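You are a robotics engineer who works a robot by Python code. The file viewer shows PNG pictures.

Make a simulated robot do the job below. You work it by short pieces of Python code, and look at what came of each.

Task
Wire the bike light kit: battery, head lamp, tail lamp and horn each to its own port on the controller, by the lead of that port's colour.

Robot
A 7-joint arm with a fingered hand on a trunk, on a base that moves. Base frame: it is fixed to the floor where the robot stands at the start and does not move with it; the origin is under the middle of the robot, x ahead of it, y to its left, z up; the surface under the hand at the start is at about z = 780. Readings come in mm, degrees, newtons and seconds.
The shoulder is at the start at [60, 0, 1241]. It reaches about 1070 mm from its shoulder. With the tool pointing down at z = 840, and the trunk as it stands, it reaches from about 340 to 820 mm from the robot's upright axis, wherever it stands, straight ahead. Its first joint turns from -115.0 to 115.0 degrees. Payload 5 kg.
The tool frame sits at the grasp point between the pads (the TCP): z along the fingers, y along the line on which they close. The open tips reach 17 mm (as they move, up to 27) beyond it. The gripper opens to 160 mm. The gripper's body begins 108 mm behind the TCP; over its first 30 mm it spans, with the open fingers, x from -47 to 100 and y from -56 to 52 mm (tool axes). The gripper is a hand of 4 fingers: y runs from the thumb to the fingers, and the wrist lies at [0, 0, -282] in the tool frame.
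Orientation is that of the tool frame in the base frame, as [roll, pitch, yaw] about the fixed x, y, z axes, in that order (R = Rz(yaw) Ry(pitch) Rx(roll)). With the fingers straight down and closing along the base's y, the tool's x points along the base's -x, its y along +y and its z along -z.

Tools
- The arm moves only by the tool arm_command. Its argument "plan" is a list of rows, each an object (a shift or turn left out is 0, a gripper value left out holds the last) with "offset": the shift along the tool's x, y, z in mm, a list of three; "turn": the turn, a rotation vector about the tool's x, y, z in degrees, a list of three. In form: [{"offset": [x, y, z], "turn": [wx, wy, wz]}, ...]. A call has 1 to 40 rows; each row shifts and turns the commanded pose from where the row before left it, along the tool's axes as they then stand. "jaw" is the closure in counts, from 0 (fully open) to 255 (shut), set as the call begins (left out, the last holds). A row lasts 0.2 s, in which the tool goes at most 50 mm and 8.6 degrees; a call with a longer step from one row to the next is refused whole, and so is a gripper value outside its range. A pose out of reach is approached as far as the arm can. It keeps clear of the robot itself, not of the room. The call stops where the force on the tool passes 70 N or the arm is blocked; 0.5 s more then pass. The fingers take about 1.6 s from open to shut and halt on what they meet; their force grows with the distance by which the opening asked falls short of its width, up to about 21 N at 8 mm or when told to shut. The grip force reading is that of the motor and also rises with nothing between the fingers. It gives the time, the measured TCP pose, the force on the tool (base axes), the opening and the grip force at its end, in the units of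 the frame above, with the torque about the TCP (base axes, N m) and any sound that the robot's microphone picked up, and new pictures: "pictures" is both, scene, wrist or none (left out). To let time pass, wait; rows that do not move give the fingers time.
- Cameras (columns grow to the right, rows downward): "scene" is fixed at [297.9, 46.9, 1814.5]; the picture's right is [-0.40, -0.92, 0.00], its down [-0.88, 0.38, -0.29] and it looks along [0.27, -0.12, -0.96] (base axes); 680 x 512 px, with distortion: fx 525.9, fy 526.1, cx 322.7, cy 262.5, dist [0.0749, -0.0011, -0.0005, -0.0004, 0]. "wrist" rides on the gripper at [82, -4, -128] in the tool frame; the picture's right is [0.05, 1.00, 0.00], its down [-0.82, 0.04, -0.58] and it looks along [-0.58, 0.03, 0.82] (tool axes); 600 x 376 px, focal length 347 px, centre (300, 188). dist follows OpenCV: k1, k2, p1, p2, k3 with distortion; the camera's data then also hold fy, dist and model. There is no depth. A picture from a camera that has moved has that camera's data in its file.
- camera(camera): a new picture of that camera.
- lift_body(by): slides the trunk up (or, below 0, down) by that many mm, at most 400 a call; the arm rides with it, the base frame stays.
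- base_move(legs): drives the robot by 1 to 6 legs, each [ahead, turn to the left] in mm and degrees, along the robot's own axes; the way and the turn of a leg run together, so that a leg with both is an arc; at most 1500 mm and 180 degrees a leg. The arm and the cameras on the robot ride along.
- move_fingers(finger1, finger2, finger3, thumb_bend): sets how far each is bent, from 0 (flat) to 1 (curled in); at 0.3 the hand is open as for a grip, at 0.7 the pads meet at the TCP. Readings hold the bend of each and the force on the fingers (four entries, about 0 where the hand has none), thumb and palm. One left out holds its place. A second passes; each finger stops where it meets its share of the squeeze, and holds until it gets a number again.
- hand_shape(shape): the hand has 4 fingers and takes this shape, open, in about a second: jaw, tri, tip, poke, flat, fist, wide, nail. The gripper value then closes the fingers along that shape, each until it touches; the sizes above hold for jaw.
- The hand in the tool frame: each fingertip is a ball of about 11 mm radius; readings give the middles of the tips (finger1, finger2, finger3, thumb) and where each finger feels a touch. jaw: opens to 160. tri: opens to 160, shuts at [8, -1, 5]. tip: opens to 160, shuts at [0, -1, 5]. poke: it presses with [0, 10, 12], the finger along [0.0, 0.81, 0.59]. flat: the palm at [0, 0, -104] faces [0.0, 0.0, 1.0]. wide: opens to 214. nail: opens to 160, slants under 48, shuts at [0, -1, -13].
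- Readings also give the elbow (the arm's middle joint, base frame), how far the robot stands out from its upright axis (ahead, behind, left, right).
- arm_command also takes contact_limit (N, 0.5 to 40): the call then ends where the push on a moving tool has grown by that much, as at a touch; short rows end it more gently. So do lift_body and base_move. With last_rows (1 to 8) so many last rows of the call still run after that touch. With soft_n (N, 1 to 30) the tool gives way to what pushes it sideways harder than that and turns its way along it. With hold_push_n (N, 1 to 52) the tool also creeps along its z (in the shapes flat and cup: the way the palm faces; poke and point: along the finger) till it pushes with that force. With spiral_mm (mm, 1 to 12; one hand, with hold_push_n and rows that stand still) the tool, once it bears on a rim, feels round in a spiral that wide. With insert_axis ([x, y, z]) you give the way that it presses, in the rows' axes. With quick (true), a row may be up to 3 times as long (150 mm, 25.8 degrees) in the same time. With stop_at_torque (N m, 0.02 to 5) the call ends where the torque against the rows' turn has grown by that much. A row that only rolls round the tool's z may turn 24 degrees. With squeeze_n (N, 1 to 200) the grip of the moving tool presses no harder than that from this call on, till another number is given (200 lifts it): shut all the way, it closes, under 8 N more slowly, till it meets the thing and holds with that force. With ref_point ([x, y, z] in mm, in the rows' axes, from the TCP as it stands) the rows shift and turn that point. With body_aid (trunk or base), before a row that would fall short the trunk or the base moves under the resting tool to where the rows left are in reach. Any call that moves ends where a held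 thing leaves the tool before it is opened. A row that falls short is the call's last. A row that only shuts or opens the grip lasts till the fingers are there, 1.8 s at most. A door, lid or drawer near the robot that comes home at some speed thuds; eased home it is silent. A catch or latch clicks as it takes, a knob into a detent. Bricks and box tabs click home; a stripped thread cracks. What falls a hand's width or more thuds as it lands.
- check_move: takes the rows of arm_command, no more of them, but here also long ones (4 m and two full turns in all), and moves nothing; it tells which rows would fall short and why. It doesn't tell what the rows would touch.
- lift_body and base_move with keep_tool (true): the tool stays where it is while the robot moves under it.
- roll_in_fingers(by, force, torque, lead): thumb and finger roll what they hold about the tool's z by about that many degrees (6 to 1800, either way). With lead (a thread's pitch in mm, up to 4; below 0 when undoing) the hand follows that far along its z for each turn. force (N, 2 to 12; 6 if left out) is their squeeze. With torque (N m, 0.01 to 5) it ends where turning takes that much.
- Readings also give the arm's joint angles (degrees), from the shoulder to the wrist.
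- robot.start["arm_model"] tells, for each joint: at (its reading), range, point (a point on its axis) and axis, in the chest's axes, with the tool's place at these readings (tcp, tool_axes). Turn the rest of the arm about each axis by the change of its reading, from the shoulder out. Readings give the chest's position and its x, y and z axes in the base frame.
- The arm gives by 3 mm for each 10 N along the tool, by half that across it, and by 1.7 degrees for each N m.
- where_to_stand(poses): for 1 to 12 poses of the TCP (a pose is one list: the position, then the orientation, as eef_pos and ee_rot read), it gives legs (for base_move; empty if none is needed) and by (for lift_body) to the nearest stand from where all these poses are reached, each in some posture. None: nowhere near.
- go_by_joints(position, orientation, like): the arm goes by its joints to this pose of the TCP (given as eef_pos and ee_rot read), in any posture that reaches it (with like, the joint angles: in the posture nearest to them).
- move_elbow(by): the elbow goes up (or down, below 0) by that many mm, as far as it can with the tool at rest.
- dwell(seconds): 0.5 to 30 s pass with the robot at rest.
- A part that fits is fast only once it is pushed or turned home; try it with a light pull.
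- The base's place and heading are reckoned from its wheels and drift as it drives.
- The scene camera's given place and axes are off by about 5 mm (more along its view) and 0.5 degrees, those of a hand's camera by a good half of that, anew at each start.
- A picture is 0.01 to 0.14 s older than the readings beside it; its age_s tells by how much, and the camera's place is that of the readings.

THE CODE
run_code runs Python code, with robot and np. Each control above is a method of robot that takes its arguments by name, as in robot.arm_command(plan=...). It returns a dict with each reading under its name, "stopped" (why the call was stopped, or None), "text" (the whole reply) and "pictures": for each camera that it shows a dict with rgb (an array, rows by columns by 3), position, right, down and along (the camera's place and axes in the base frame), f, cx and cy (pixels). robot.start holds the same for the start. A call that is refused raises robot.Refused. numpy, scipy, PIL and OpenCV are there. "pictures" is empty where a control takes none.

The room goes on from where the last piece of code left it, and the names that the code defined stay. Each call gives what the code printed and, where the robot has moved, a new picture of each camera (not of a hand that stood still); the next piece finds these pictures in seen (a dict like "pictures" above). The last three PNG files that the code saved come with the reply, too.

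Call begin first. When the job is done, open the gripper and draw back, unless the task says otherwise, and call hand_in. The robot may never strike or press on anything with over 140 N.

Request:
begin()

```text
The code runs in /workdir/runs/start0.
t: 0.0
eef_pos: [457.5, -382.4, 1080.1]
ee_rot: [-180.0, 0.0, 179.9]
wrist_force: [0.1, -0.2, -0.2]
torque: [-0.04, -0.01, 0.01]
grip_width: 159.9
grip_force: 0.0
shape: jaw
bend: [0.3, 0.3, 0.3, 0.3]
finger forces: [0.1, 0.1, 0.0, 0.0, 0.1, 0.0]
fingertips: [[29.6, 89.9, 6.6], [-1.3, 89.4, 6.9], [-29.3, 89.9, 7.4], [0.1, -91.5, 4.3]]
joint angles: [56.1, 28.3, 15.7, 99.3, -26.2, 62.9, -143.8]
elbow: [187.2, -172.1, 1562.4]
trunk travel left (down, up): [-850.0, 140.0]
robot x, y, heading: [-0.1, -2.3, -0.3]
stands out: [525.0, 302.0, 345.0, 491.0]
chest position: [-0.5, 0.0, 1240.8]
chest axes: [[1.0, 0.0, 0.0], [0.0, 1.0, 0.0001], [0.0, -0.0001, 1.0]]
at 0 s; pictures: scene, wrist
```

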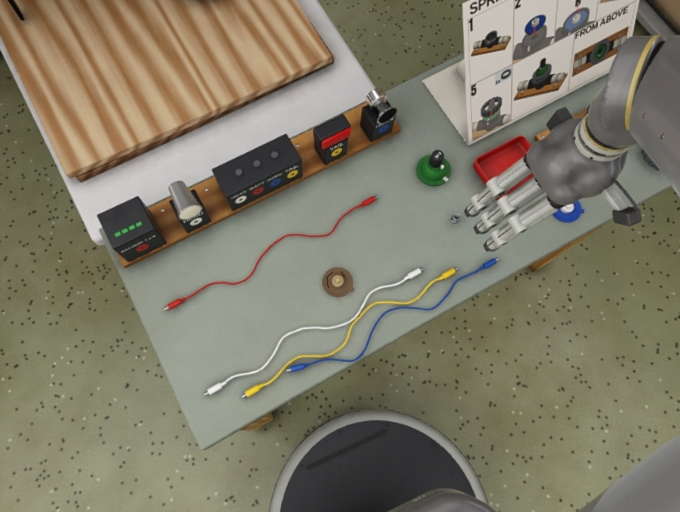

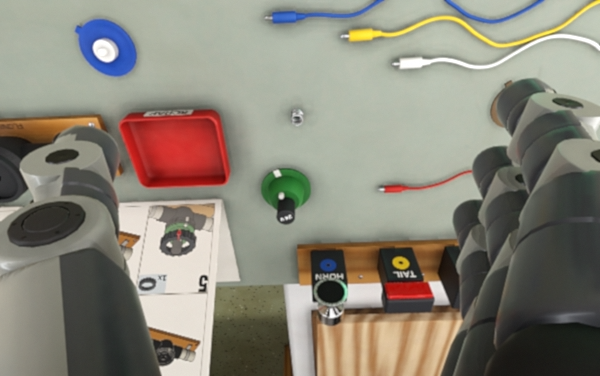

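```python
import cv2, json
from PIL import Image
s=robot.start
for k,v in s.items():
    if k!='pictures': print(k, v)
for c,p in s['pictures'].items():
    print(c,{k:v for k,v in p.items() if k!='rgb'})
im=s['pictures']['scene']['rgb']
Image.fromarray(im[70:290,80:420]).resize((1360,880),Image.BICUBIC).save('a.png')
Image.fromarray(im[180:460,140:520]).resize((1330,980),Image.BICUBIC).save('b.png')
```

```text
stopped None
text t: 0.0
eef_pos: [457.5, -382.4, 1080.1]
ee_rot: [-180.0, 0.0, 179.9]
wrist_force: [0.1, -0.2, -0.2]
torque: [-0.04, -0.01, 0.01]
grip_width: 159.9
grip_force: 0.0
shape: jaw
bend: [0.3, 0.3, 0.3, 0.3]
finger forces: [0.1, 0.1, 0.0, 0.0, 0.1, 0.0]
fingertips: [[29.6, 89.9, 6.6], [-1.3, 89.4, 6.9], [-29.3, 89.9, 7.4], [0.1, -91.5, 4.3]]
joint angles: [56.1, 28.3, 15.7, 99.3, -26.2, 62.9, -143.8]
elbow: [187.2, -172.1, 1562.4]
trunk travel left (down, up): [-850.0, 140.0]
robot x, y, heading: [-0.1, -2.3, -0.3]
stands out: [525.0, 302.0, 345.0, 491.0]
chest position: [-0.5, 0.0, 1240.8]
chest axes: [[1.0, 0.0, 0.0], [0.0, 1.0, 0.0001], [0.0, -0.0001, 1.0]]
t 0.0
eef_pos [457.5, -382.4, 1080.1]
ee_rot [-180.0, 0.0, 179.9]
wrist_force [0.1, -0.2, -0.2]
torque [-0.04, -0.01, 0.01]
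grip_width 159.9
grip_force 0.0
shape jaw
bend [0.3, 0.3, 0.3, 0.3]
finger forces [0.1, 0.1, 0.0, 0.0, 0.1, 0.0]
fingertips [[29.6, 89.9, 6.6], [-1.3, 89.4, 6.9], [-29.3, 89.9, 7.4], [0.1, -91.5, 4.3]]
joint angles [56.1, 28.3, 15.7, 99.3, -26.2, 62.9, -143.8]
elbow [187.2, -172.1, 1562.4]
trunk travel left (down, up) [-850.0, 140.0]
robot x, y, heading [-0.1, -2.3, -0.3]
stands out [525.0, 302.0, 345.0, 491.0]
chest position [-0.5, 0.0, 1240.8]
chest axes [[1.0, 0.0, 0.0], [0.0, 1.0, 0.0001], [0.0, -0.0001, 1.0]]
arm_model {'at': [56.14, 28.27, 15.69, 99.25, -26.16, 62.9, -143.81], 'range': [[-112.0, 112.0], [-18.0, 155.0], [-147.0, 147.0], [2.0, 147.0], [-164.0, 164.0], [-164.0, 164.0], [-172.0, 172.0]], 'point': [[60.0, 0.1, -99.9], [59.9, 0.1, 0.1], [90.6, -45.5, 102.3], [189.6, -173.9, 322.8], [285.5, -253.6, 279.8], [458.1, -382.7, 121.7], [458.1, -382.7, 51.7]], 'axis': [[0.0, -0.0001, -1.0], [0.8304, 0.5571, 0.0], [0.2638, -0.3933, 0.8808], [0.6667, 0.7342, 0.1281], [0.6455, -0.483, -0.5916], [0.6989, 0.5112, -0.5002], [0.0001, -0.0002, -1.0]], 'slides': [False, False, False, False, False, False, False], 'tcp': [458.1, -382.7, -160.0], 'tool_axes': [[-1.0, 0.0001, -0.0001], [0.0001, 1.0, -0.0002], [0.0001, -0.0002, -1.0]]}
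scene {'position': array([ 297.9,   46.9, 1814.5]), 'right': array([-0.4012, -0.916 ,  0.    ]), 'down': array([-0.8754,  0.3834, -0.2944]), 'along': array([ 0.2697, -0.1181, -0.9557]), 'f': 525.9, 'cx': 322.7, 'cy': 262.5, 'fy': 526.1, 'dist': array([ 0.0749, -0.0011, -0.0005, -0.0004,  0.    ]), 'model': 'radial', 'age_s': 0.031}
wrist {'position': array([ 377.6, -386.4, 1208.7]), 'right': array([-0.0527,  0.9986,  0.001 ]), 'down': array([0.8156, 0.0425, 0.5771]), 'along': array([ 0.5762,  0.0313, -0.8167]), 'f': 346.8, 'cx': 300.0, 'cy': 188.0, 'age_s': 0.045}
at 0 s; pictures: a.png, b.png
```

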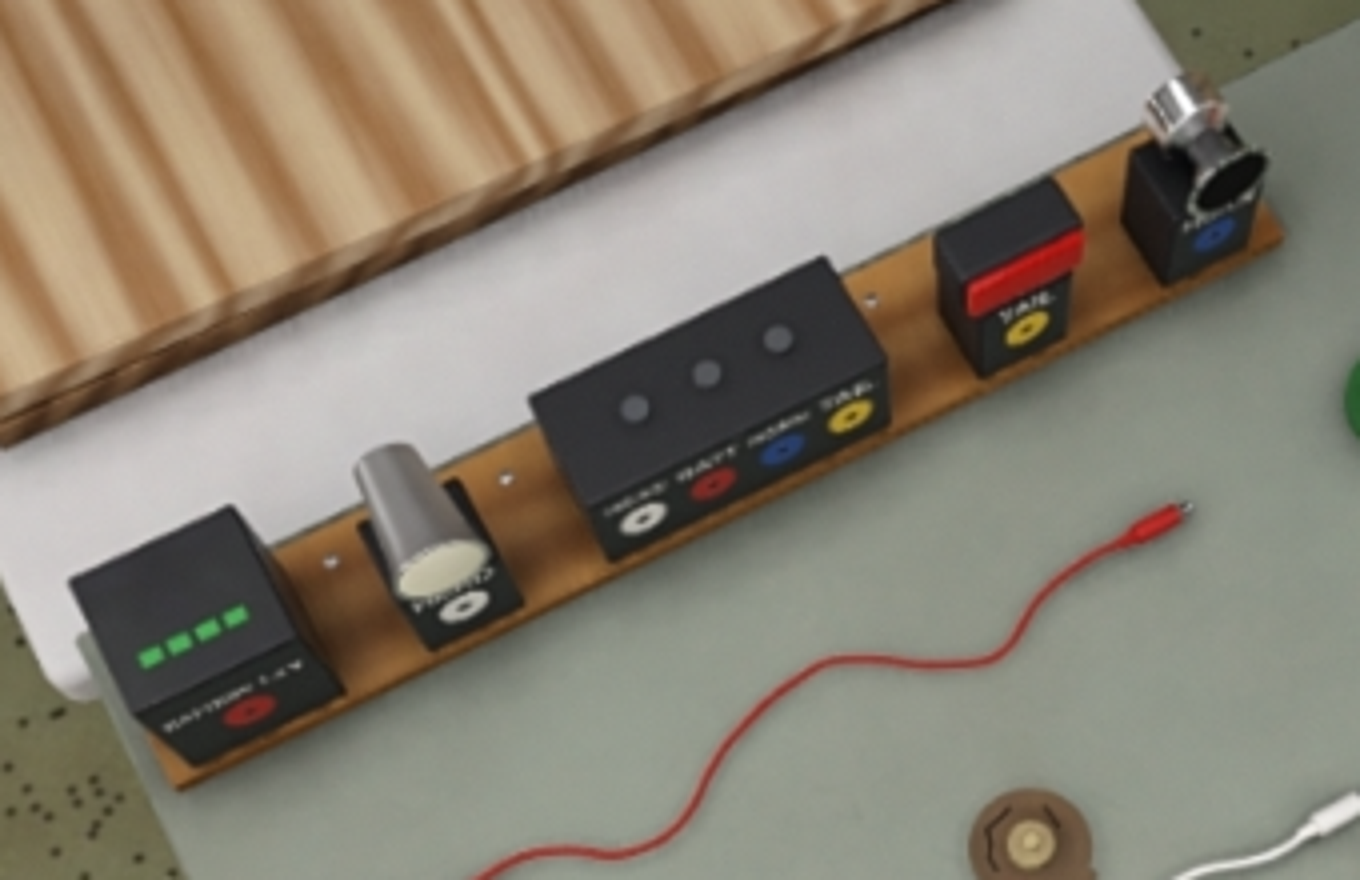

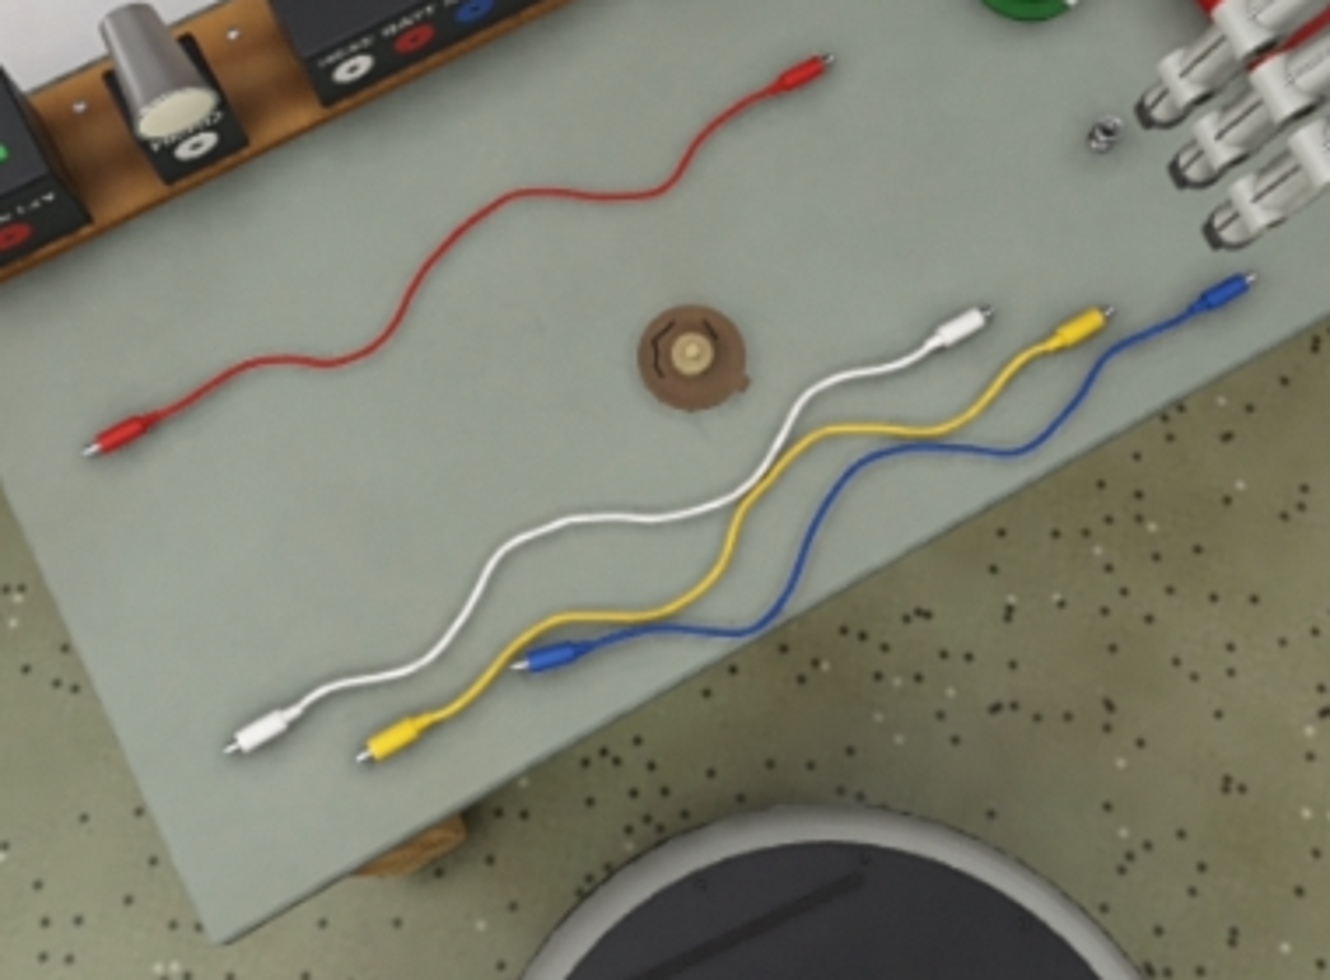

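```python
from scipy.spatial.transform import Rotation as Rot
np.set_printoptions(precision=1,suppress=True)
def Kof(p):
    return np.array([[p['f'],0,p['cx']],[0,p.get('fy',p['f']),p['cy']],[0,0,1.]])
def ray(p,uv):
    d=p.get('dist',None)
    xy=cv2.undistortPoints(np.array([[uv]],float),Kof(p),np.array(d,float) if d is not None else None)[0,0]
    v=xy[0]*np.array(p['right'])+xy[1]*np.array(p['down'])+np.array(p['along'])
    return np.array(p['position'],float),v/np.linalg.norm(v)
def onz(p,uv,z):
    o,v=ray(p,uv); return o+v*(z-o[2])/v[2]
def onx(p,uv,x):
    o,v=ray(p,uv); return o+v*(x-o[0])/v[0]
def proj(p,X):
    X=np.atleast_2d(np.array(X,float))-p['position']
    c=np.stack([X@p['right'],X@p['down'],X@p['along']],1)
    d=p.get('dist',None)
    uv,_=cv2.projectPoints(c,np.zeros(3),np.zeros(3),Kof(p),np.array(d,float) if d is not None else np.zeros(5))
    return uv[:,0,:].squeeze()
def tri(obs):
    A=np.zeros((3,3));b=np.zeros(3)
    rs=[ray(p,uv) for p,uv in obs]
    for o,v in rs:
        M=np.eye(3)-np.outer(v,v);A+=M;b+=M@o
    X=np.linalg.solve(A,b)
    return X,[round(float(np.linalg.norm(np.cross(X-o,v))),2) for o,v in rs]
S0=s['pictures']['scene'];W0=s['pictures']['wrist']
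def fb(u,v): return (140+u/3.5-0.36,180+v/3.5-0.36)
def fa(u,v): return (80+u/4-0.375,70+v/4-0.375)
pl={'redL':((85,452),(150,420)),'redR':((832,58),(775,85)),'whiteL':((226,750),(290,715)),'whiteR':((990,310),(935,342)),'yelL':((358,760),(420,722)),'yelR':((1112,310),(1055,340)),'bluL':((513,666),(585,650)),'bluR':((1255,277),(1198,307))}
for k,(a,b) in pl.items(): print(k,onz(S0,fb(*a),786),onz(S0,fb(*b),786))
print('disc',onz(S0,fb(690,356),785))
for c in [(220,943),(1330,335),(0,480)]: print('edge',onz(S0,fb(*c),780))
for c in [(178,787),(1283,237)]: print('rail',onz(S0,fa(*c),790))
print(tri([(S0,fa(1025,328)),(W0,(401,263))]))
print(tri([(S0,fa(1213,235)),(W0,(328,265))]))
print(tri([(S0,fb(800,73)),(W0,(393,189))]))
print(tri([(S0,fb(962,326)),(W0,(411,63))]))
print(tri([(S0,fb(1082,325)),(W0,(361,35))]))
print(tri([(S0,fb(1225,292)),(W0,(284,17))]))
```

```text
redL [626.4 245.9 786. ] [629.2 206.6 786. ]
redR [ 676.5 -245.7  786. ] [ 674.3 -206.6  786. ]
whiteL [440.3 228.4 786. ] [443.5 190.8 786. ]
whiteR [ 495.5 -261.3  786. ] [ 491.  -223.5  786. ]
yelL [406.6 165.6 786. ] [411.5 127.9 786. ]
yelR [ 467.3 -325.7  786. ] [ 464.4 -287.3  786. ]
bluL [418.7  70.5 786. ] [410.7  31.  786. ]
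bluR [ 452.1 -410.5  786. ] [ 449.1 -371.8  786. ]
disc [540.4 -90.4 785. ]
edge [350.3 264.6 780. ]
edge [ 405. -435.  780.]
edge [632.1 295.4 780. ]
rail [739.8 289.6 790. ]
rail [ 799.7 -359.1  790. ]
(array([ 791.9, -199.9,  819.6]), [0.4, 0.4])
(array([ 804.3, -316.3,  816.7]), [1.77, 1.77])
(array([ 679.5, -226.7,  773.6]), [0.44, 0.44])
(array([ 492.6, -244.6,  775.5]), [2.73, 2.73])
(array([ 465.1, -309.9,  772.7]), [3.19, 3.19])
(array([ 452.1, -401. ,  760.2]), [2.62, 2.62])
at 0 s; pictures: none, as the robot has not moved
```

```python
LAST={'r':robot.start}
def pose(r=None):
    r=r or LAST['r']
    return np.array(r['eef_pos'],float),Rot.from_euler('xyz',r['ee_rot'],degrees=True)
def rec(r):
    if 'eef_pos' in r: LAST['r']=r
    return r
def brief(r=None,tips=False):
    r=r or LAST['r']
    print('t',r['t'],'pos',r['eef_pos'],'rot',r['ee_rot'],'F',r['wrist_force'],'T',r['torque'],'w',r['grip_width'],'gf',r['grip_force'],'ff',r['finger forces'],'stop',r['stopped'])
    if tips: print('  tips',r['fingertips'],'bend',r['bend'],'J',r['joint angles'])
    ex=[k for k in r if k not in robot.start and k not in ('pictures',)]
    for k in ex: print('  ',k,r[k])
pics={}
for sh in ['tri','tip','nail']:
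    r=rec(robot.hand_shape(shape=sh)); print(sh); brief(r,True)
    for j in ([200,255,0] if sh!='nail' else [150,170,190,200,210,220,230,240,255]):
        r=rec(robot.arm_command(plan=[{}],jaw=j,pictures='both')); print(j,r['grip_width'],r['fingertips'],r['bend'])
        pics[sh,j]=r['pictures']
print(r['text'])
ims=[np.hstack([pics[k]['wrist']['rgb'],cv2.resize(pics[k]['scene']['rgb'][90:278,420:680],None,fx=2,fy=2,interpolation=cv2.INTER_CUBIC)]) for k in [('tri',255),('tip',255),('nail',210),('nail',255)]]
Image.fromarray(np.vstack(ims)).save('a.png')
```

```text
tri
t 0.9 pos [457.5, -382.4, 1080.2] rot [-180.0, 0.0, 179.9] F [0.8, -0.2, 0.4] T [0.03, -0.01, -0.03] w 159.9 gf 0.0 ff [0.0, 0.0, 0.0, 0.0, 0.0, 0.0] stop None
  tips [[29.6, 89.9, 6.6], [-1.3, 89.4, 6.9], [-29.5, 123.3, -14.1], [-0.4, -92.7, 4.1]] bend [0.3, 0.3, 0.02, 0.28] J [56.2, 28.3, 15.7, 99.2, -26.1, 62.9, -143.8]
200 34.9 [[30.3, 27.9, 6.0], [0.4, 27.8, 6.5], [-29.6, 121.9, -11.8], [-0.6, -29.9, 4.4]] [0.62, 0.62, 0.03, 0.61]
255 0.0 [[29.8, 7.0, 6.3], [0.3, 9.1, 7.1], [-29.5, 122.7, -13.4], [0.6, -11.3, 3.7]] [0.71, 0.7, 0.02, 0.7]
0 159.4 [[29.3, 90.0, 6.8], [-0.2, 91.0, 5.4], [-29.2, 124.7, -14.6], [-0.2, -93.2, 3.9]] [0.3, 0.3, 0.01, 0.3]
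tip
t 8.1 pos [457.5, -382.4, 1080.1] rot [-180.0, 0.0, 179.9] F [0.4, 0.2, 0.1] T [-0.02, 0.02, 0.0] w 159.2 gf 0.1 ff [0.1, 0.0, 0.0, 0.0, 0.0, 0.1] stop None
  tips [[30.7, 123.7, -14.3], [-0.2, 91.0, 5.4], [-29.2, 124.7, -14.6], [0.0, -91.6, 4.4]] bend [0.02, 0.3, 0.01, 0.3] J [56.1, 28.3, 15.7, 99.2, -26.2, 62.9, -143.8]
200 34.0 [[29.8, 123.1, -12.5], [-0.3, 26.7, 6.5], [-30.0, 121.2, -12.0], [0.1, -30.5, 4.0]] [0.02, 0.62, 0.04, 0.62]
255 0.0 [[29.6, 116.0, -6.7], [-0.3, 6.7, 6.0], [-30.0, 118.2, -9.8], [0.5, -10.3, 2.7]] [0.08, 0.71, 0.07, 0.7]
0 160.0 [[29.8, 118.6, -8.9], [0.1, 91.1, 5.8], [-30.1, 124.5, -15.3], [0.0, -92.8, 3.9]] [0.06, 0.3, 0.01, 0.3]
nail
t 15.2 pos [457.5, -382.4, 1080.1] rot [-180.0, 0.0, 179.9] F [0.4, 0.3, -0.1] T [0.02, 0.0, 0.02] w 160.0 gf 0.0 ff [0.0, 0.0, 0.0, 0.0, 0.0, 0.0] stop None
  tips [[30.9, 122.0, -12.1], [0.1, 91.1, 5.8], [-30.1, 124.5, -15.3], [0.0, -92.8, 3.9]] bend [0.03, 0.3, 0.01, 0.28] J [56.1, 28.3, 15.7, 99.3, -26.2, 62.9, -143.8]
150 67.2 [[30.3, 122.8, -13.8], [0.0, 40.3, 2.3], [-29.8, 123.2, -12.6], [-0.8, -44.1, 1.9]] [0.03, 0.56, 0.03, 0.51]
170 52.2 [[29.7, 124.0, -14.0], [-0.9, 35.3, -8.2], [-30.2, 121.1, -12.1], [-0.4, -37.8, -10.0]] [0.02, 0.61, 0.03, 0.46]
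190 39.7 [[29.6, 121.9, -11.9], [0.5, 29.9, -12.6], [-29.9, 124.3, -14.7], [-0.5, -32.9, -14.8]] [0.03, 0.65, 0.01, 0.5]
200 33.4 [[30.1, 122.5, -12.9], [-0.6, 25.8, -12.8], [-29.8, 122.5, -12.1], [0.3, -30.3, -14.4]] [0.03, 0.68, 0.03, 0.51]
210 26.4 [[29.8, 120.9, -11.5], [-0.3, 19.6, -13.8], [-29.8, 117.7, -9.6], [0.5, -26.4, -15.0]] [0.04, 0.71, 0.06, 0.53]
220 21.8 [[30.0, 125.0, -15.2], [0.8, 21.1, -12.2], [-30.0, 125.4, -14.6], [-0.1, -23.7, -14.2]] [0.01, 0.7, 0.02, 0.55]
230 15.2 [[29.4, 123.6, -13.9], [-0.2, 17.7, -11.4], [-30.0, 125.4, -14.6], [0.2, -21.5, -13.9]] [0.02, 0.71, 0.02, 0.57]
240 8.9 [[30.0, 116.6, -6.7], [-0.5, 13.6, -12.4], [-30.2, 124.3, -14.0], [0.1, -16.8, -14.8]] [0.08, 0.73, 0.02, 0.59]
255 0.1 [[30.5, 119.9, -10.7], [0.6, 8.9, -11.8], [-29.9, 122.6, -13.1], [-0.4, -11.8, -14.6]] [0.05, 0.75, 0.03, 0.85]
t: 25.9
eef_pos: [457.5, -382.4, 1080.1]
ee_rot: [-180.0, 0.0, 179.9]
wrist_force: [-0.4, 0.0, -0.5]
mean force: [0.0, 0.0, 0.16]
torque: [-0.01, -0.03, 0.02]
grip_width: 0.1
grip_force: 20.9
shape: nail
bend: [0.05, 0.75, 0.03, 0.85]
finger forces: [0.1, 0.0, 0.0, 0.0, 0.0, 0.0]
fingertips: [[30.5, 119.9, -10.7], [0.6, 8.9, -11.8], [-29.9, 122.6, -13.1], [-0.4, -11.8, -14.6]]
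joint angles: [56.1, 28.3, 15.7, 99.2, -26.2, 62.9, -143.8]
elbow: [187.2, -172.1, 1562.4]
joints allow a turn about the tool's z of: [360.0, -40.0]
trunk travel left (down, up): [-850.0, 140.0]
robot x, y, heading: [-0.1, -2.3, -0.3]
stands out: [525.0, 302.0, 345.0, 464.0]
chest position: [-0.5, 0.0, 1240.8]
chest axes: [[1.0, 0.0, -0.0001], [0.0, 1.0, 0.0001], [0.0001, -0.0001, 1.0]]
at 26 s; pictures: scene, wrist, a.png
```

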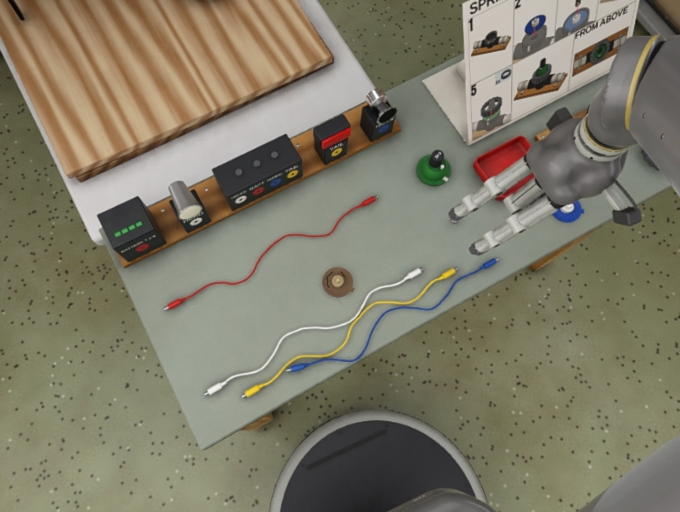

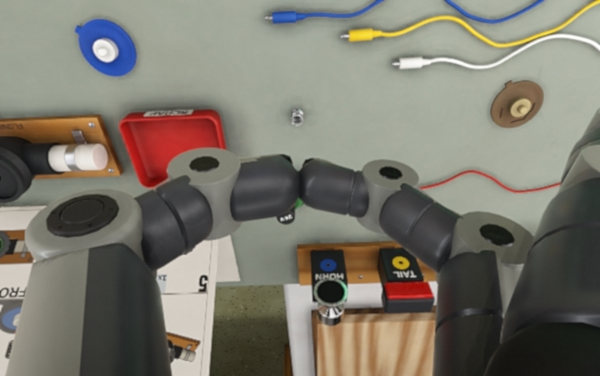

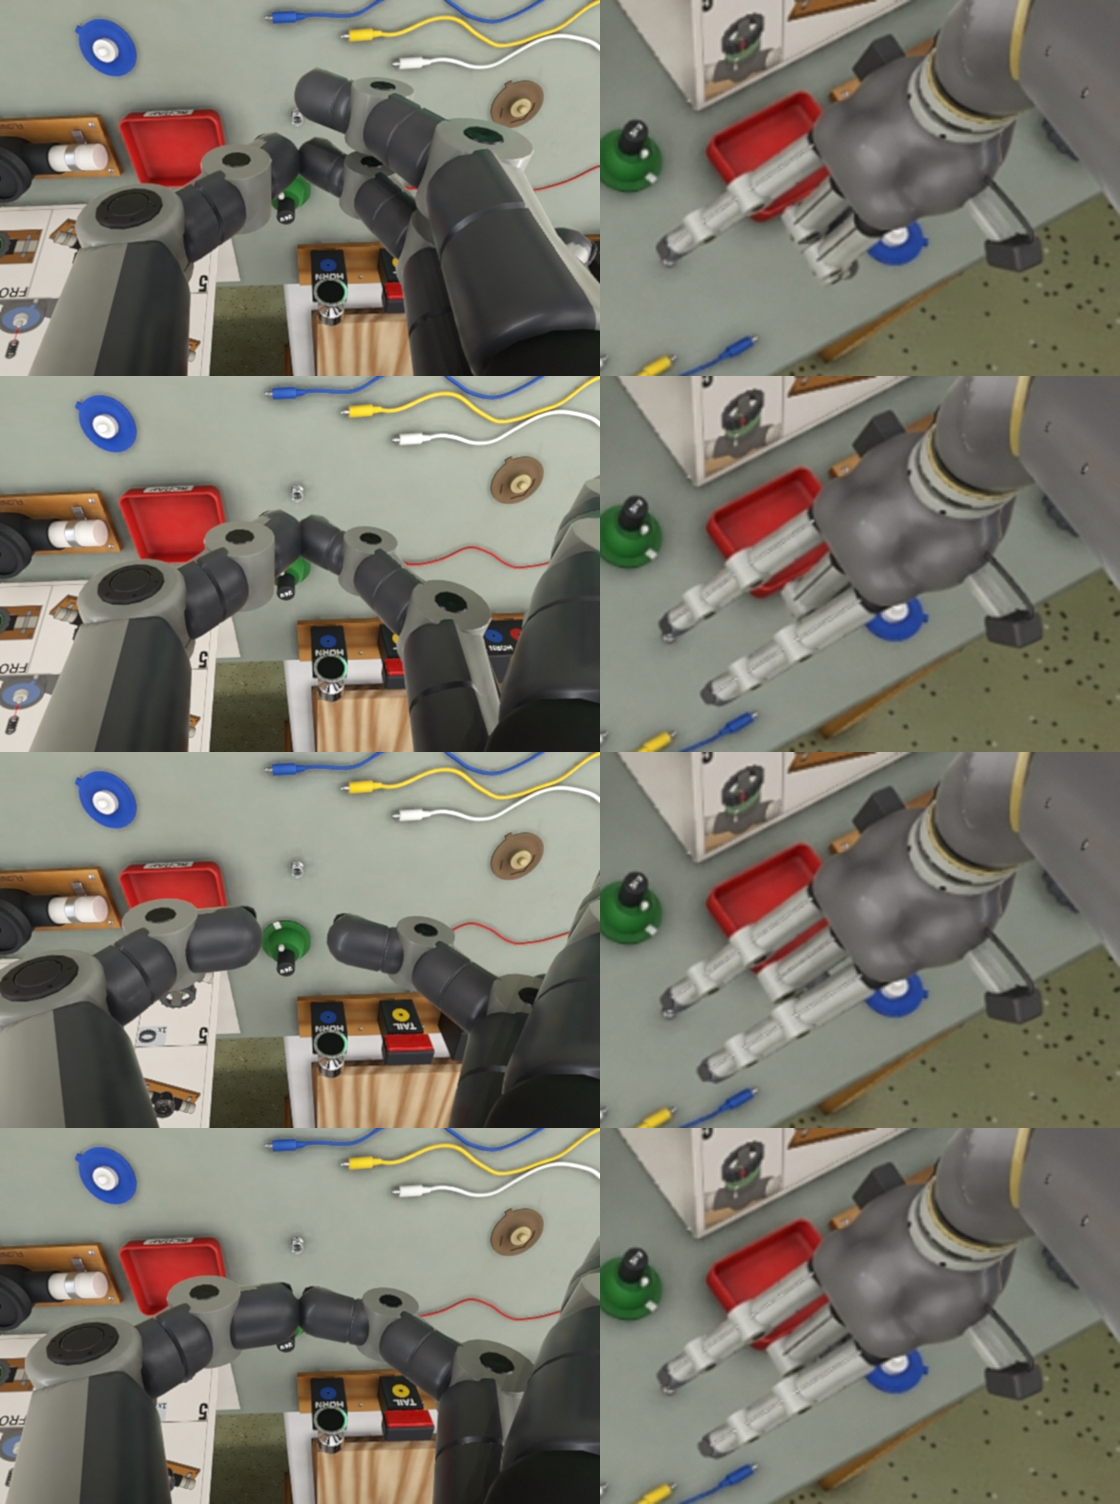

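```python
R0=Rot.from_matrix(np.array([[-1,0,0],[0,1,0],[0,0,-1.]]))
def ori(yaw=0,pitch=0,roll=0):
    return Rot.from_euler('z',yaw,degrees=True)*Rot.from_euler('x',roll,degrees=True)*Rot.from_euler('y',-pitch,degrees=True)*R0
def rows_to(p0,Ra,p1,Rb,step=30,astep=6,ease=True):
    p0=np.array(p0,float);p1=np.array(p1,float)
    rv=(Ra.inv()*Rb).as_rotvec()
    n=int(max(1,np.ceil(np.linalg.norm(p1-p0)/step),np.ceil(np.degrees(np.linalg.norm(rv))/astep)))
    ss=np.linspace(0,1,n+1)
    if ease and n>=3:
        w=np.array([0.33,0.67]+[1]*(n-2)+[0.67,0.33]); ss=np.r_[0,np.cumsum(w)/w.sum()]
    rows=[]
    for a,b in zip(ss[:-1],ss[1:]):
        Ri=Ra*Rot.from_rotvec(rv*a)
        rows.append({'offset':[float(x) for x in Ri.inv().apply((p1-p0)*(b-a))],'turn':[float(x) for x in np.degrees(rv*(b-a))]})
    return rows
def goto(p,R=None,step=30,astep=6,pictures=None,**kw):
    p0,Ra=pose(); R=R if R is not None else Ra
    rows=rows_to(p0,Ra,p,R,step,astep)
    while rows:
        ch,rows=rows[:40],rows[40:]
        k=dict(kw)
        if pictures and not rows:k['pictures']=pictures
        r=rec(robot.arm_command(plan=ch,**k))
        if r['stopped']: print('STOPPED',r['stopped']); break
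    p1,R1=pose()
    e=np.linalg.norm(p1-p); ea=np.degrees((R1.inv()*R).magnitude())
    if e>3 or ea>1.5: print('goto err',round(e,1),round(ea,1))
    return r
def chk(p,R,p0=None,Ra=None):
    a,b=pose()
    return robot.check_move(plan=rows_to(a,b,p,R,150,25,False))['text']
def snap(c='wrist'):
    return robot.camera(camera=c)['pictures'][c]
def up(p,box=None,k=2,flip=False):
    im=p['rgb'] if isinstance(p,dict) else p
    if box: im=im[box[1]:box[3],box[0]:box[2]]
    im=cv2.resize(im,None,fx=k,fy=k,interpolation=cv2.INTER_CUBIC)
    return im[::-1,::-1].copy() if flip else im
def save(im,n='a.png'): Image.fromarray(im).save(n)
r=rec(robot.arm_command(plan=[{}],jaw=0))
print(chk([620,-230,960],ori(5,20)))
V=[]
r=goto([560,-250,1040],ori(5,15)); brief(r,True)
r=goto([670,-250,930],ori(5,25)); brief(r,True)
V.append(snap())
r=goto([660,-40,930],ori(5,25)); brief(r,True)
V.append(snap())
r=goto([645,180,930],ori(5,25)); brief(r,True)
V.append(snap())
for i in range(3): save(up(V[i],k=2,flip=True),'abc'[i]+'.png')
```

```text
every row is in reach
fingertips at the last pose, as now bent (base frame): [[578.0, -113.0, 961.0], [615.0, -140.0, 955.0], [632.0, -104.0, 985.0], [630.0, -323.0, 957.0]]
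t 29.3 pos [561.2, -250.6, 1039.1] rot [-179.7, 15.1, -174.6] F [-0.9, 0.1, 0.1] T [0.0, -0.02, -0.01] w 159.3 gf 0.1 ff [0.0, 0.0, 0.0, 0.0, 0.1, 0.1] stop None
  tips [[30.1, 121.0, -11.6], [0.2, 91.1, 6.1], [-30.2, 125.1, -15.4], [-0.3, -92.8, 4.1]] bend [0.04, 0.3, 0.01, 0.3] J [50.6, 27.4, 23.7, 111.6, -13.5, 35.6, -131.3]
   joints allow a turn about the tool's z of [360.0, -70.0]
t 31.2 pos [670.7, -249.7, 930.7] rot [179.6, 25.0, -175.2] F [-1.0, -0.8, 0.9] T [0.01, -0.01, -0.01] w 159.3 gf 0.1 ff [0.1, 0.0, 0.1, 0.1, 0.1, 0.0] stop None
  tips [[30.1, 121.0, -11.6], [0.2, 91.1, 6.1], [-30.2, 125.1, -15.4], [-0.3, -92.8, 4.1]] bend [0.04, 0.3, 0.01, 0.3] J [46.0, 47.5, 23.4, 100.5, -11.3, 16.7, -125.2]
   joints allow a turn about the tool's z of [360.0, -80.0]
t 33.6 pos [659.0, -40.6, 932.1] rot [179.9, 24.9, -175.1] F [0.1, -0.1, 0.0] T [0.0, -0.02, 0.0] w 159.3 gf 0.1 ff [0.1, 0.1, 0.1, 0.1, 0.0, 0.0] stop None
  tips [[30.1, 121.0, -11.6], [0.2, 91.1, 6.1], [-30.2, 125.1, -15.4], [-0.3, -92.8, 4.1]] bend [0.04, 0.3, 0.01, 0.3] J [13.3, 38.7, 8.6, 114.9, -3.2, 2.8, -100.8]
   joints allow a turn about the tool's z of [360.0, -140.0]
goto err 3.1 0.1
t 36.0 pos [645.8, 182.2, 927.9] rot [179.9, 24.9, -175.1] F [0.3, -0.5, -0.6] T [0.01, 0.03, 0.02] w 159.4 gf 0.1 ff [0.0, 0.1, 0.0, 0.0, 0.0, 0.1] stop None
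  tips [[30.1, 121.0, -11.6], [0.2, 91.1, 6.1], [-30.2, 125.1, -15.4], [-0.3, -92.8, 4.1]] bend [0.04, 0.3, 0.01, 0.3] J [-30.5, 40.7, -12.3, 112.0, 6.7, 4.8, -81.0]
   joints allow a turn about the tool's z of [320.0, -160.0]
at 36 s; pictures: scene, wrist, a.png, b.png, c.png
```

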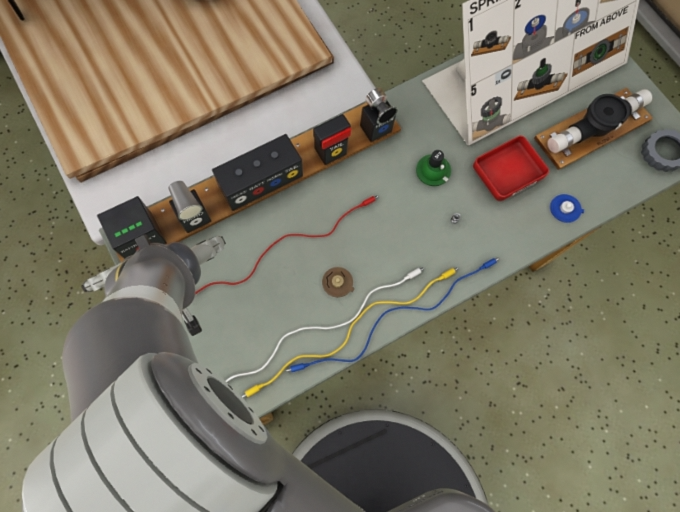

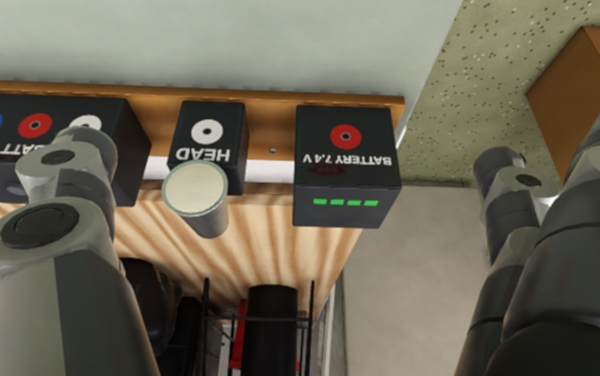

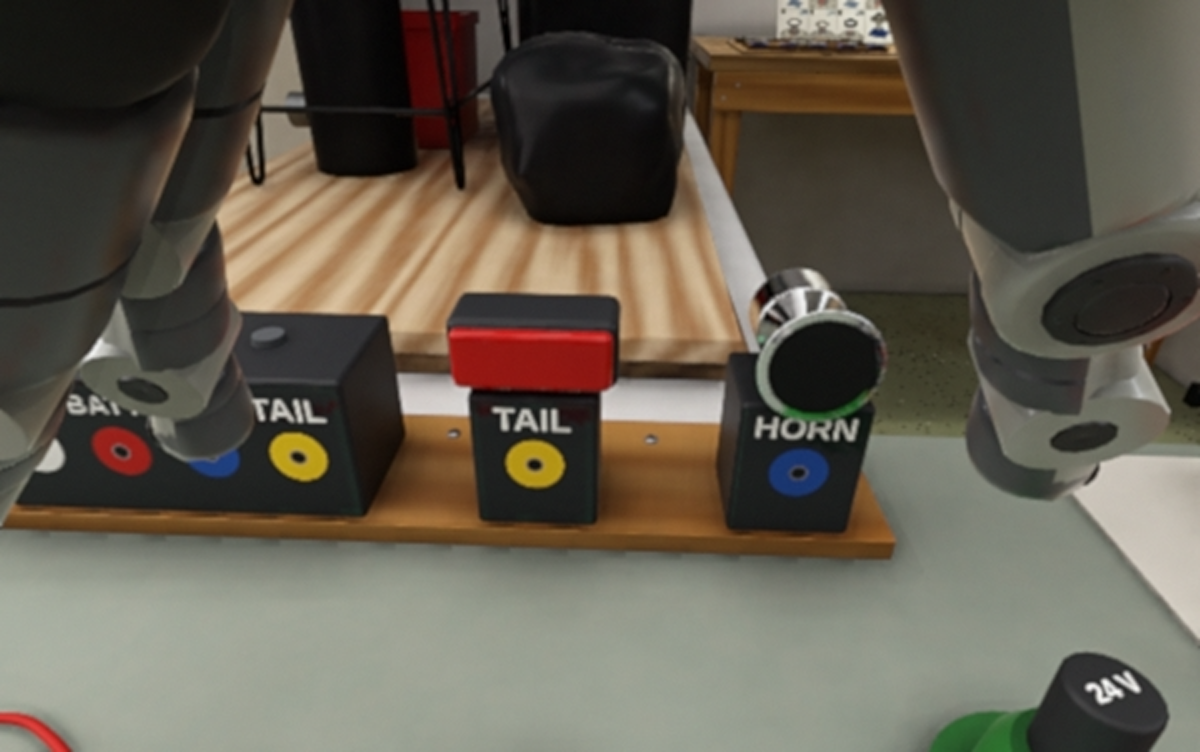

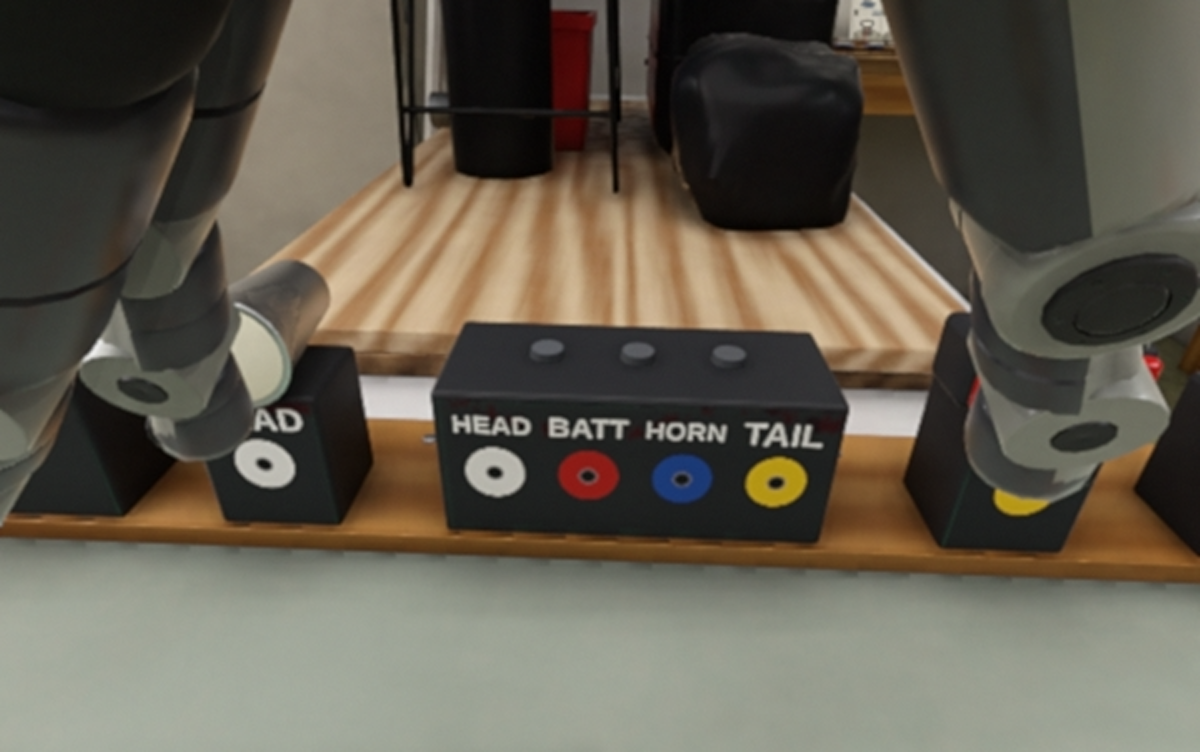

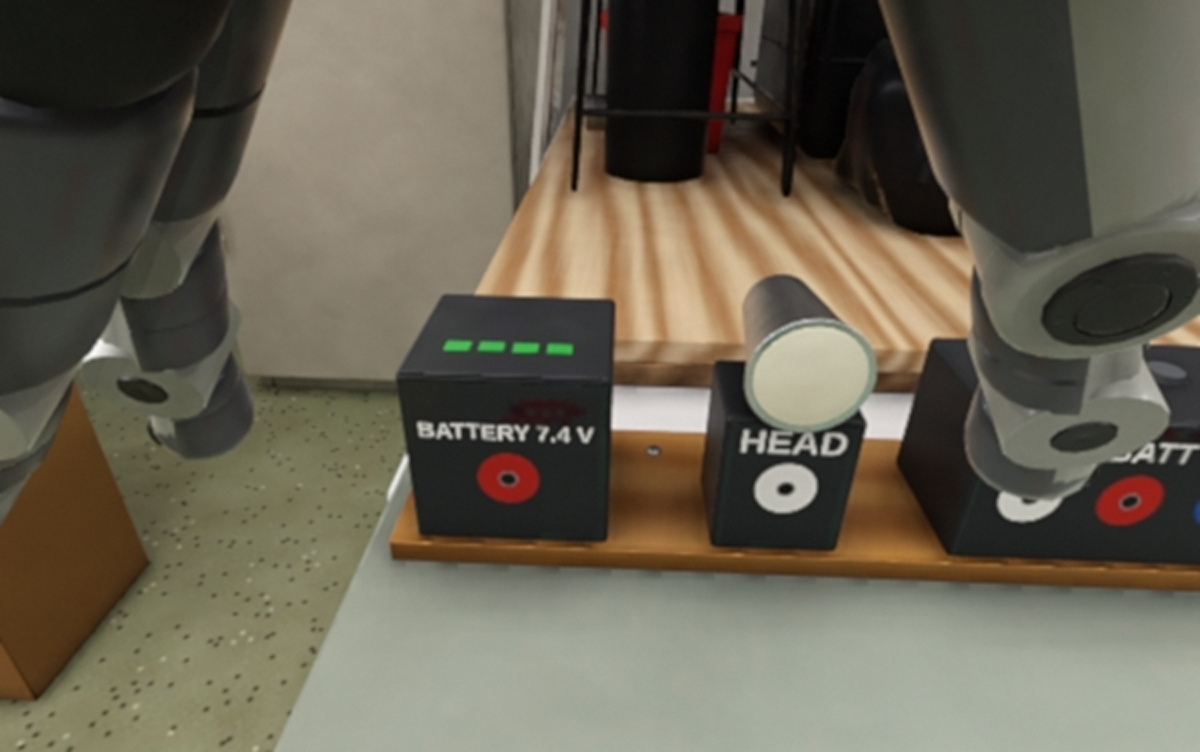

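```python
def ff(u,v): return (599.5-(u+0.5)/2+0.0,375.5-(v+0.5)/2+0.0)
for nm,obs in {'cB':[(V[0],ff(121,451)),(V[1],ff(587,476)),(V[2],ff(1128,501))],'cT':[(V[0],ff(298,457)),(V[1],ff(776,482))],'head':[(V[1],ff(264,464)),(V[2],ff(785,488))],
  'bat':[(V[2],ff(508,478)),(S0,fa(250,711))],'tail':[(V[0],ff(535,464)),(W0,(401,263))],'horn':[(V[0],ff(798,472)),(W0,(328,265))],'cH':[(V[1],ff(494,472)),(S0,fa(642,519))],'cO':[(V[1],ff(681,479)),(S0,fa(782,450))]}.items():
    print(nm,tri(obs))
VW=[]
def view():
    r=robot.camera(camera='wrist'); p=r['pictures']['wrist']; p['tcp']=pose(r if 'eef_pos' in r else None); return p
print(robot.camera(camera='wrist').keys())
for p,o in [([660,185,880],(5,20,0)),([620,150,900],(25,10,0)),([640,230,900],(-15,15,10)),([665,60,880],(5,15,0)),([660,-10,890],(-15,15,0)),([665,-40,880],(5,30,15)),([660,-70,890],(25,10,0)),([680,-150,890],(5,5,0)),([680,-230,900],(5,20,0)),([660,-220,900],(-15,20,10)),([620,-100,1000],(5,0,0))]:
    r=goto(p,ori(*o)); r=rec(robot.dwell(seconds=0.5))
    VW.append(view()); print(r['eef_pos'],r['ee_rot'],r['joint angles'])
save(np.vstack([np.hstack([up(VW[min(i*3+j,len(VW)-1)],k=1,flip=True) for j in range(3)]) for i in range(4)]))
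```

```text
cB (array([765.6, -22.1, 827.6]), [1.58, 0.12, 1.64])
cT (array([ 772.6, -102.2,  827.6]), [1.11, 1.11])
head (array([753.1, 117. , 827.6]), [0.99, 0.99])
bat (array([749.9, 236.2, 822. ]), [2.14, 2.14])
tail (array([ 775.2, -208.3,  834.1]), [1.48, 1.48])
horn (array([ 788.9, -320.3,  831.6]), [0.79, 0.79])
cH (array([772.4,  22.8, 817.9]), [2.06, 2.06])
cO (array([777.5, -59. , 821. ]), [3.47, 3.47])
dict_keys(['stopped', 'text', 'taken', 'pictures'])
[660.0, 183.9, 879.3] [-179.7, 20.3, -174.9] [-27.3, 48.2, -9.7, 104.1, 4.7, 10.2, -82.5]
[620.3, 150.4, 899.2] [179.8, 10.0, -155.0] [-10.7, 43.7, 4.0, 105.4, -7.8, 24.6, -106.4]
[639.4, 229.7, 900.9] [169.7, 14.6, 162.4] [-27.9, 45.3, -7.2, 104.2, 11.2, 15.6, -68.1]
[665.6, 59.8, 880.6] [-179.9, 14.9, -175.2] [-7.3, 47.0, -2.0, 103.9, 0.0, 16.5, -96.9]
[660.0, -11.5, 891.7] [-179.7, 14.9, 165.4] [-8.9, 45.6, -9.9, 105.5, 4.7, 17.7, -85.5]
[665.1, -39.6, 879.3] [162.6, 29.3, 176.0] [42.2, 54.8, 33.3, 112.6, -7.5, -3.8, -107.6]
[659.5, -70.3, 889.5] [179.8, 9.9, -154.8] [22.5, 49.0, 17.1, 98.7, -23.1, 30.6, -121.6]
[680.7, -149.4, 891.6] [179.8, 4.9, -174.9] [21.4, 52.9, 10.3, 87.2, -21.6, 42.1, -113.1]
[678.8, -229.7, 897.7] [-179.8, 20.2, -175.1] [38.3, 50.7, 18.5, 96.4, -16.5, 20.1, -118.0]
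[661.0, -221.6, 899.8] [169.7, 19.5, 161.5] [40.8, 49.0, 19.4, 101.1, -6.4, 16.6, -105.4]
[619.2, -99.6, 1001.8] [179.8, 0.3, -174.7] [19.4, 36.5, 12.2, 98.8, -23.8, 53.0, -112.0]
at 60 s; pictures: scene, wrist, a.png
```

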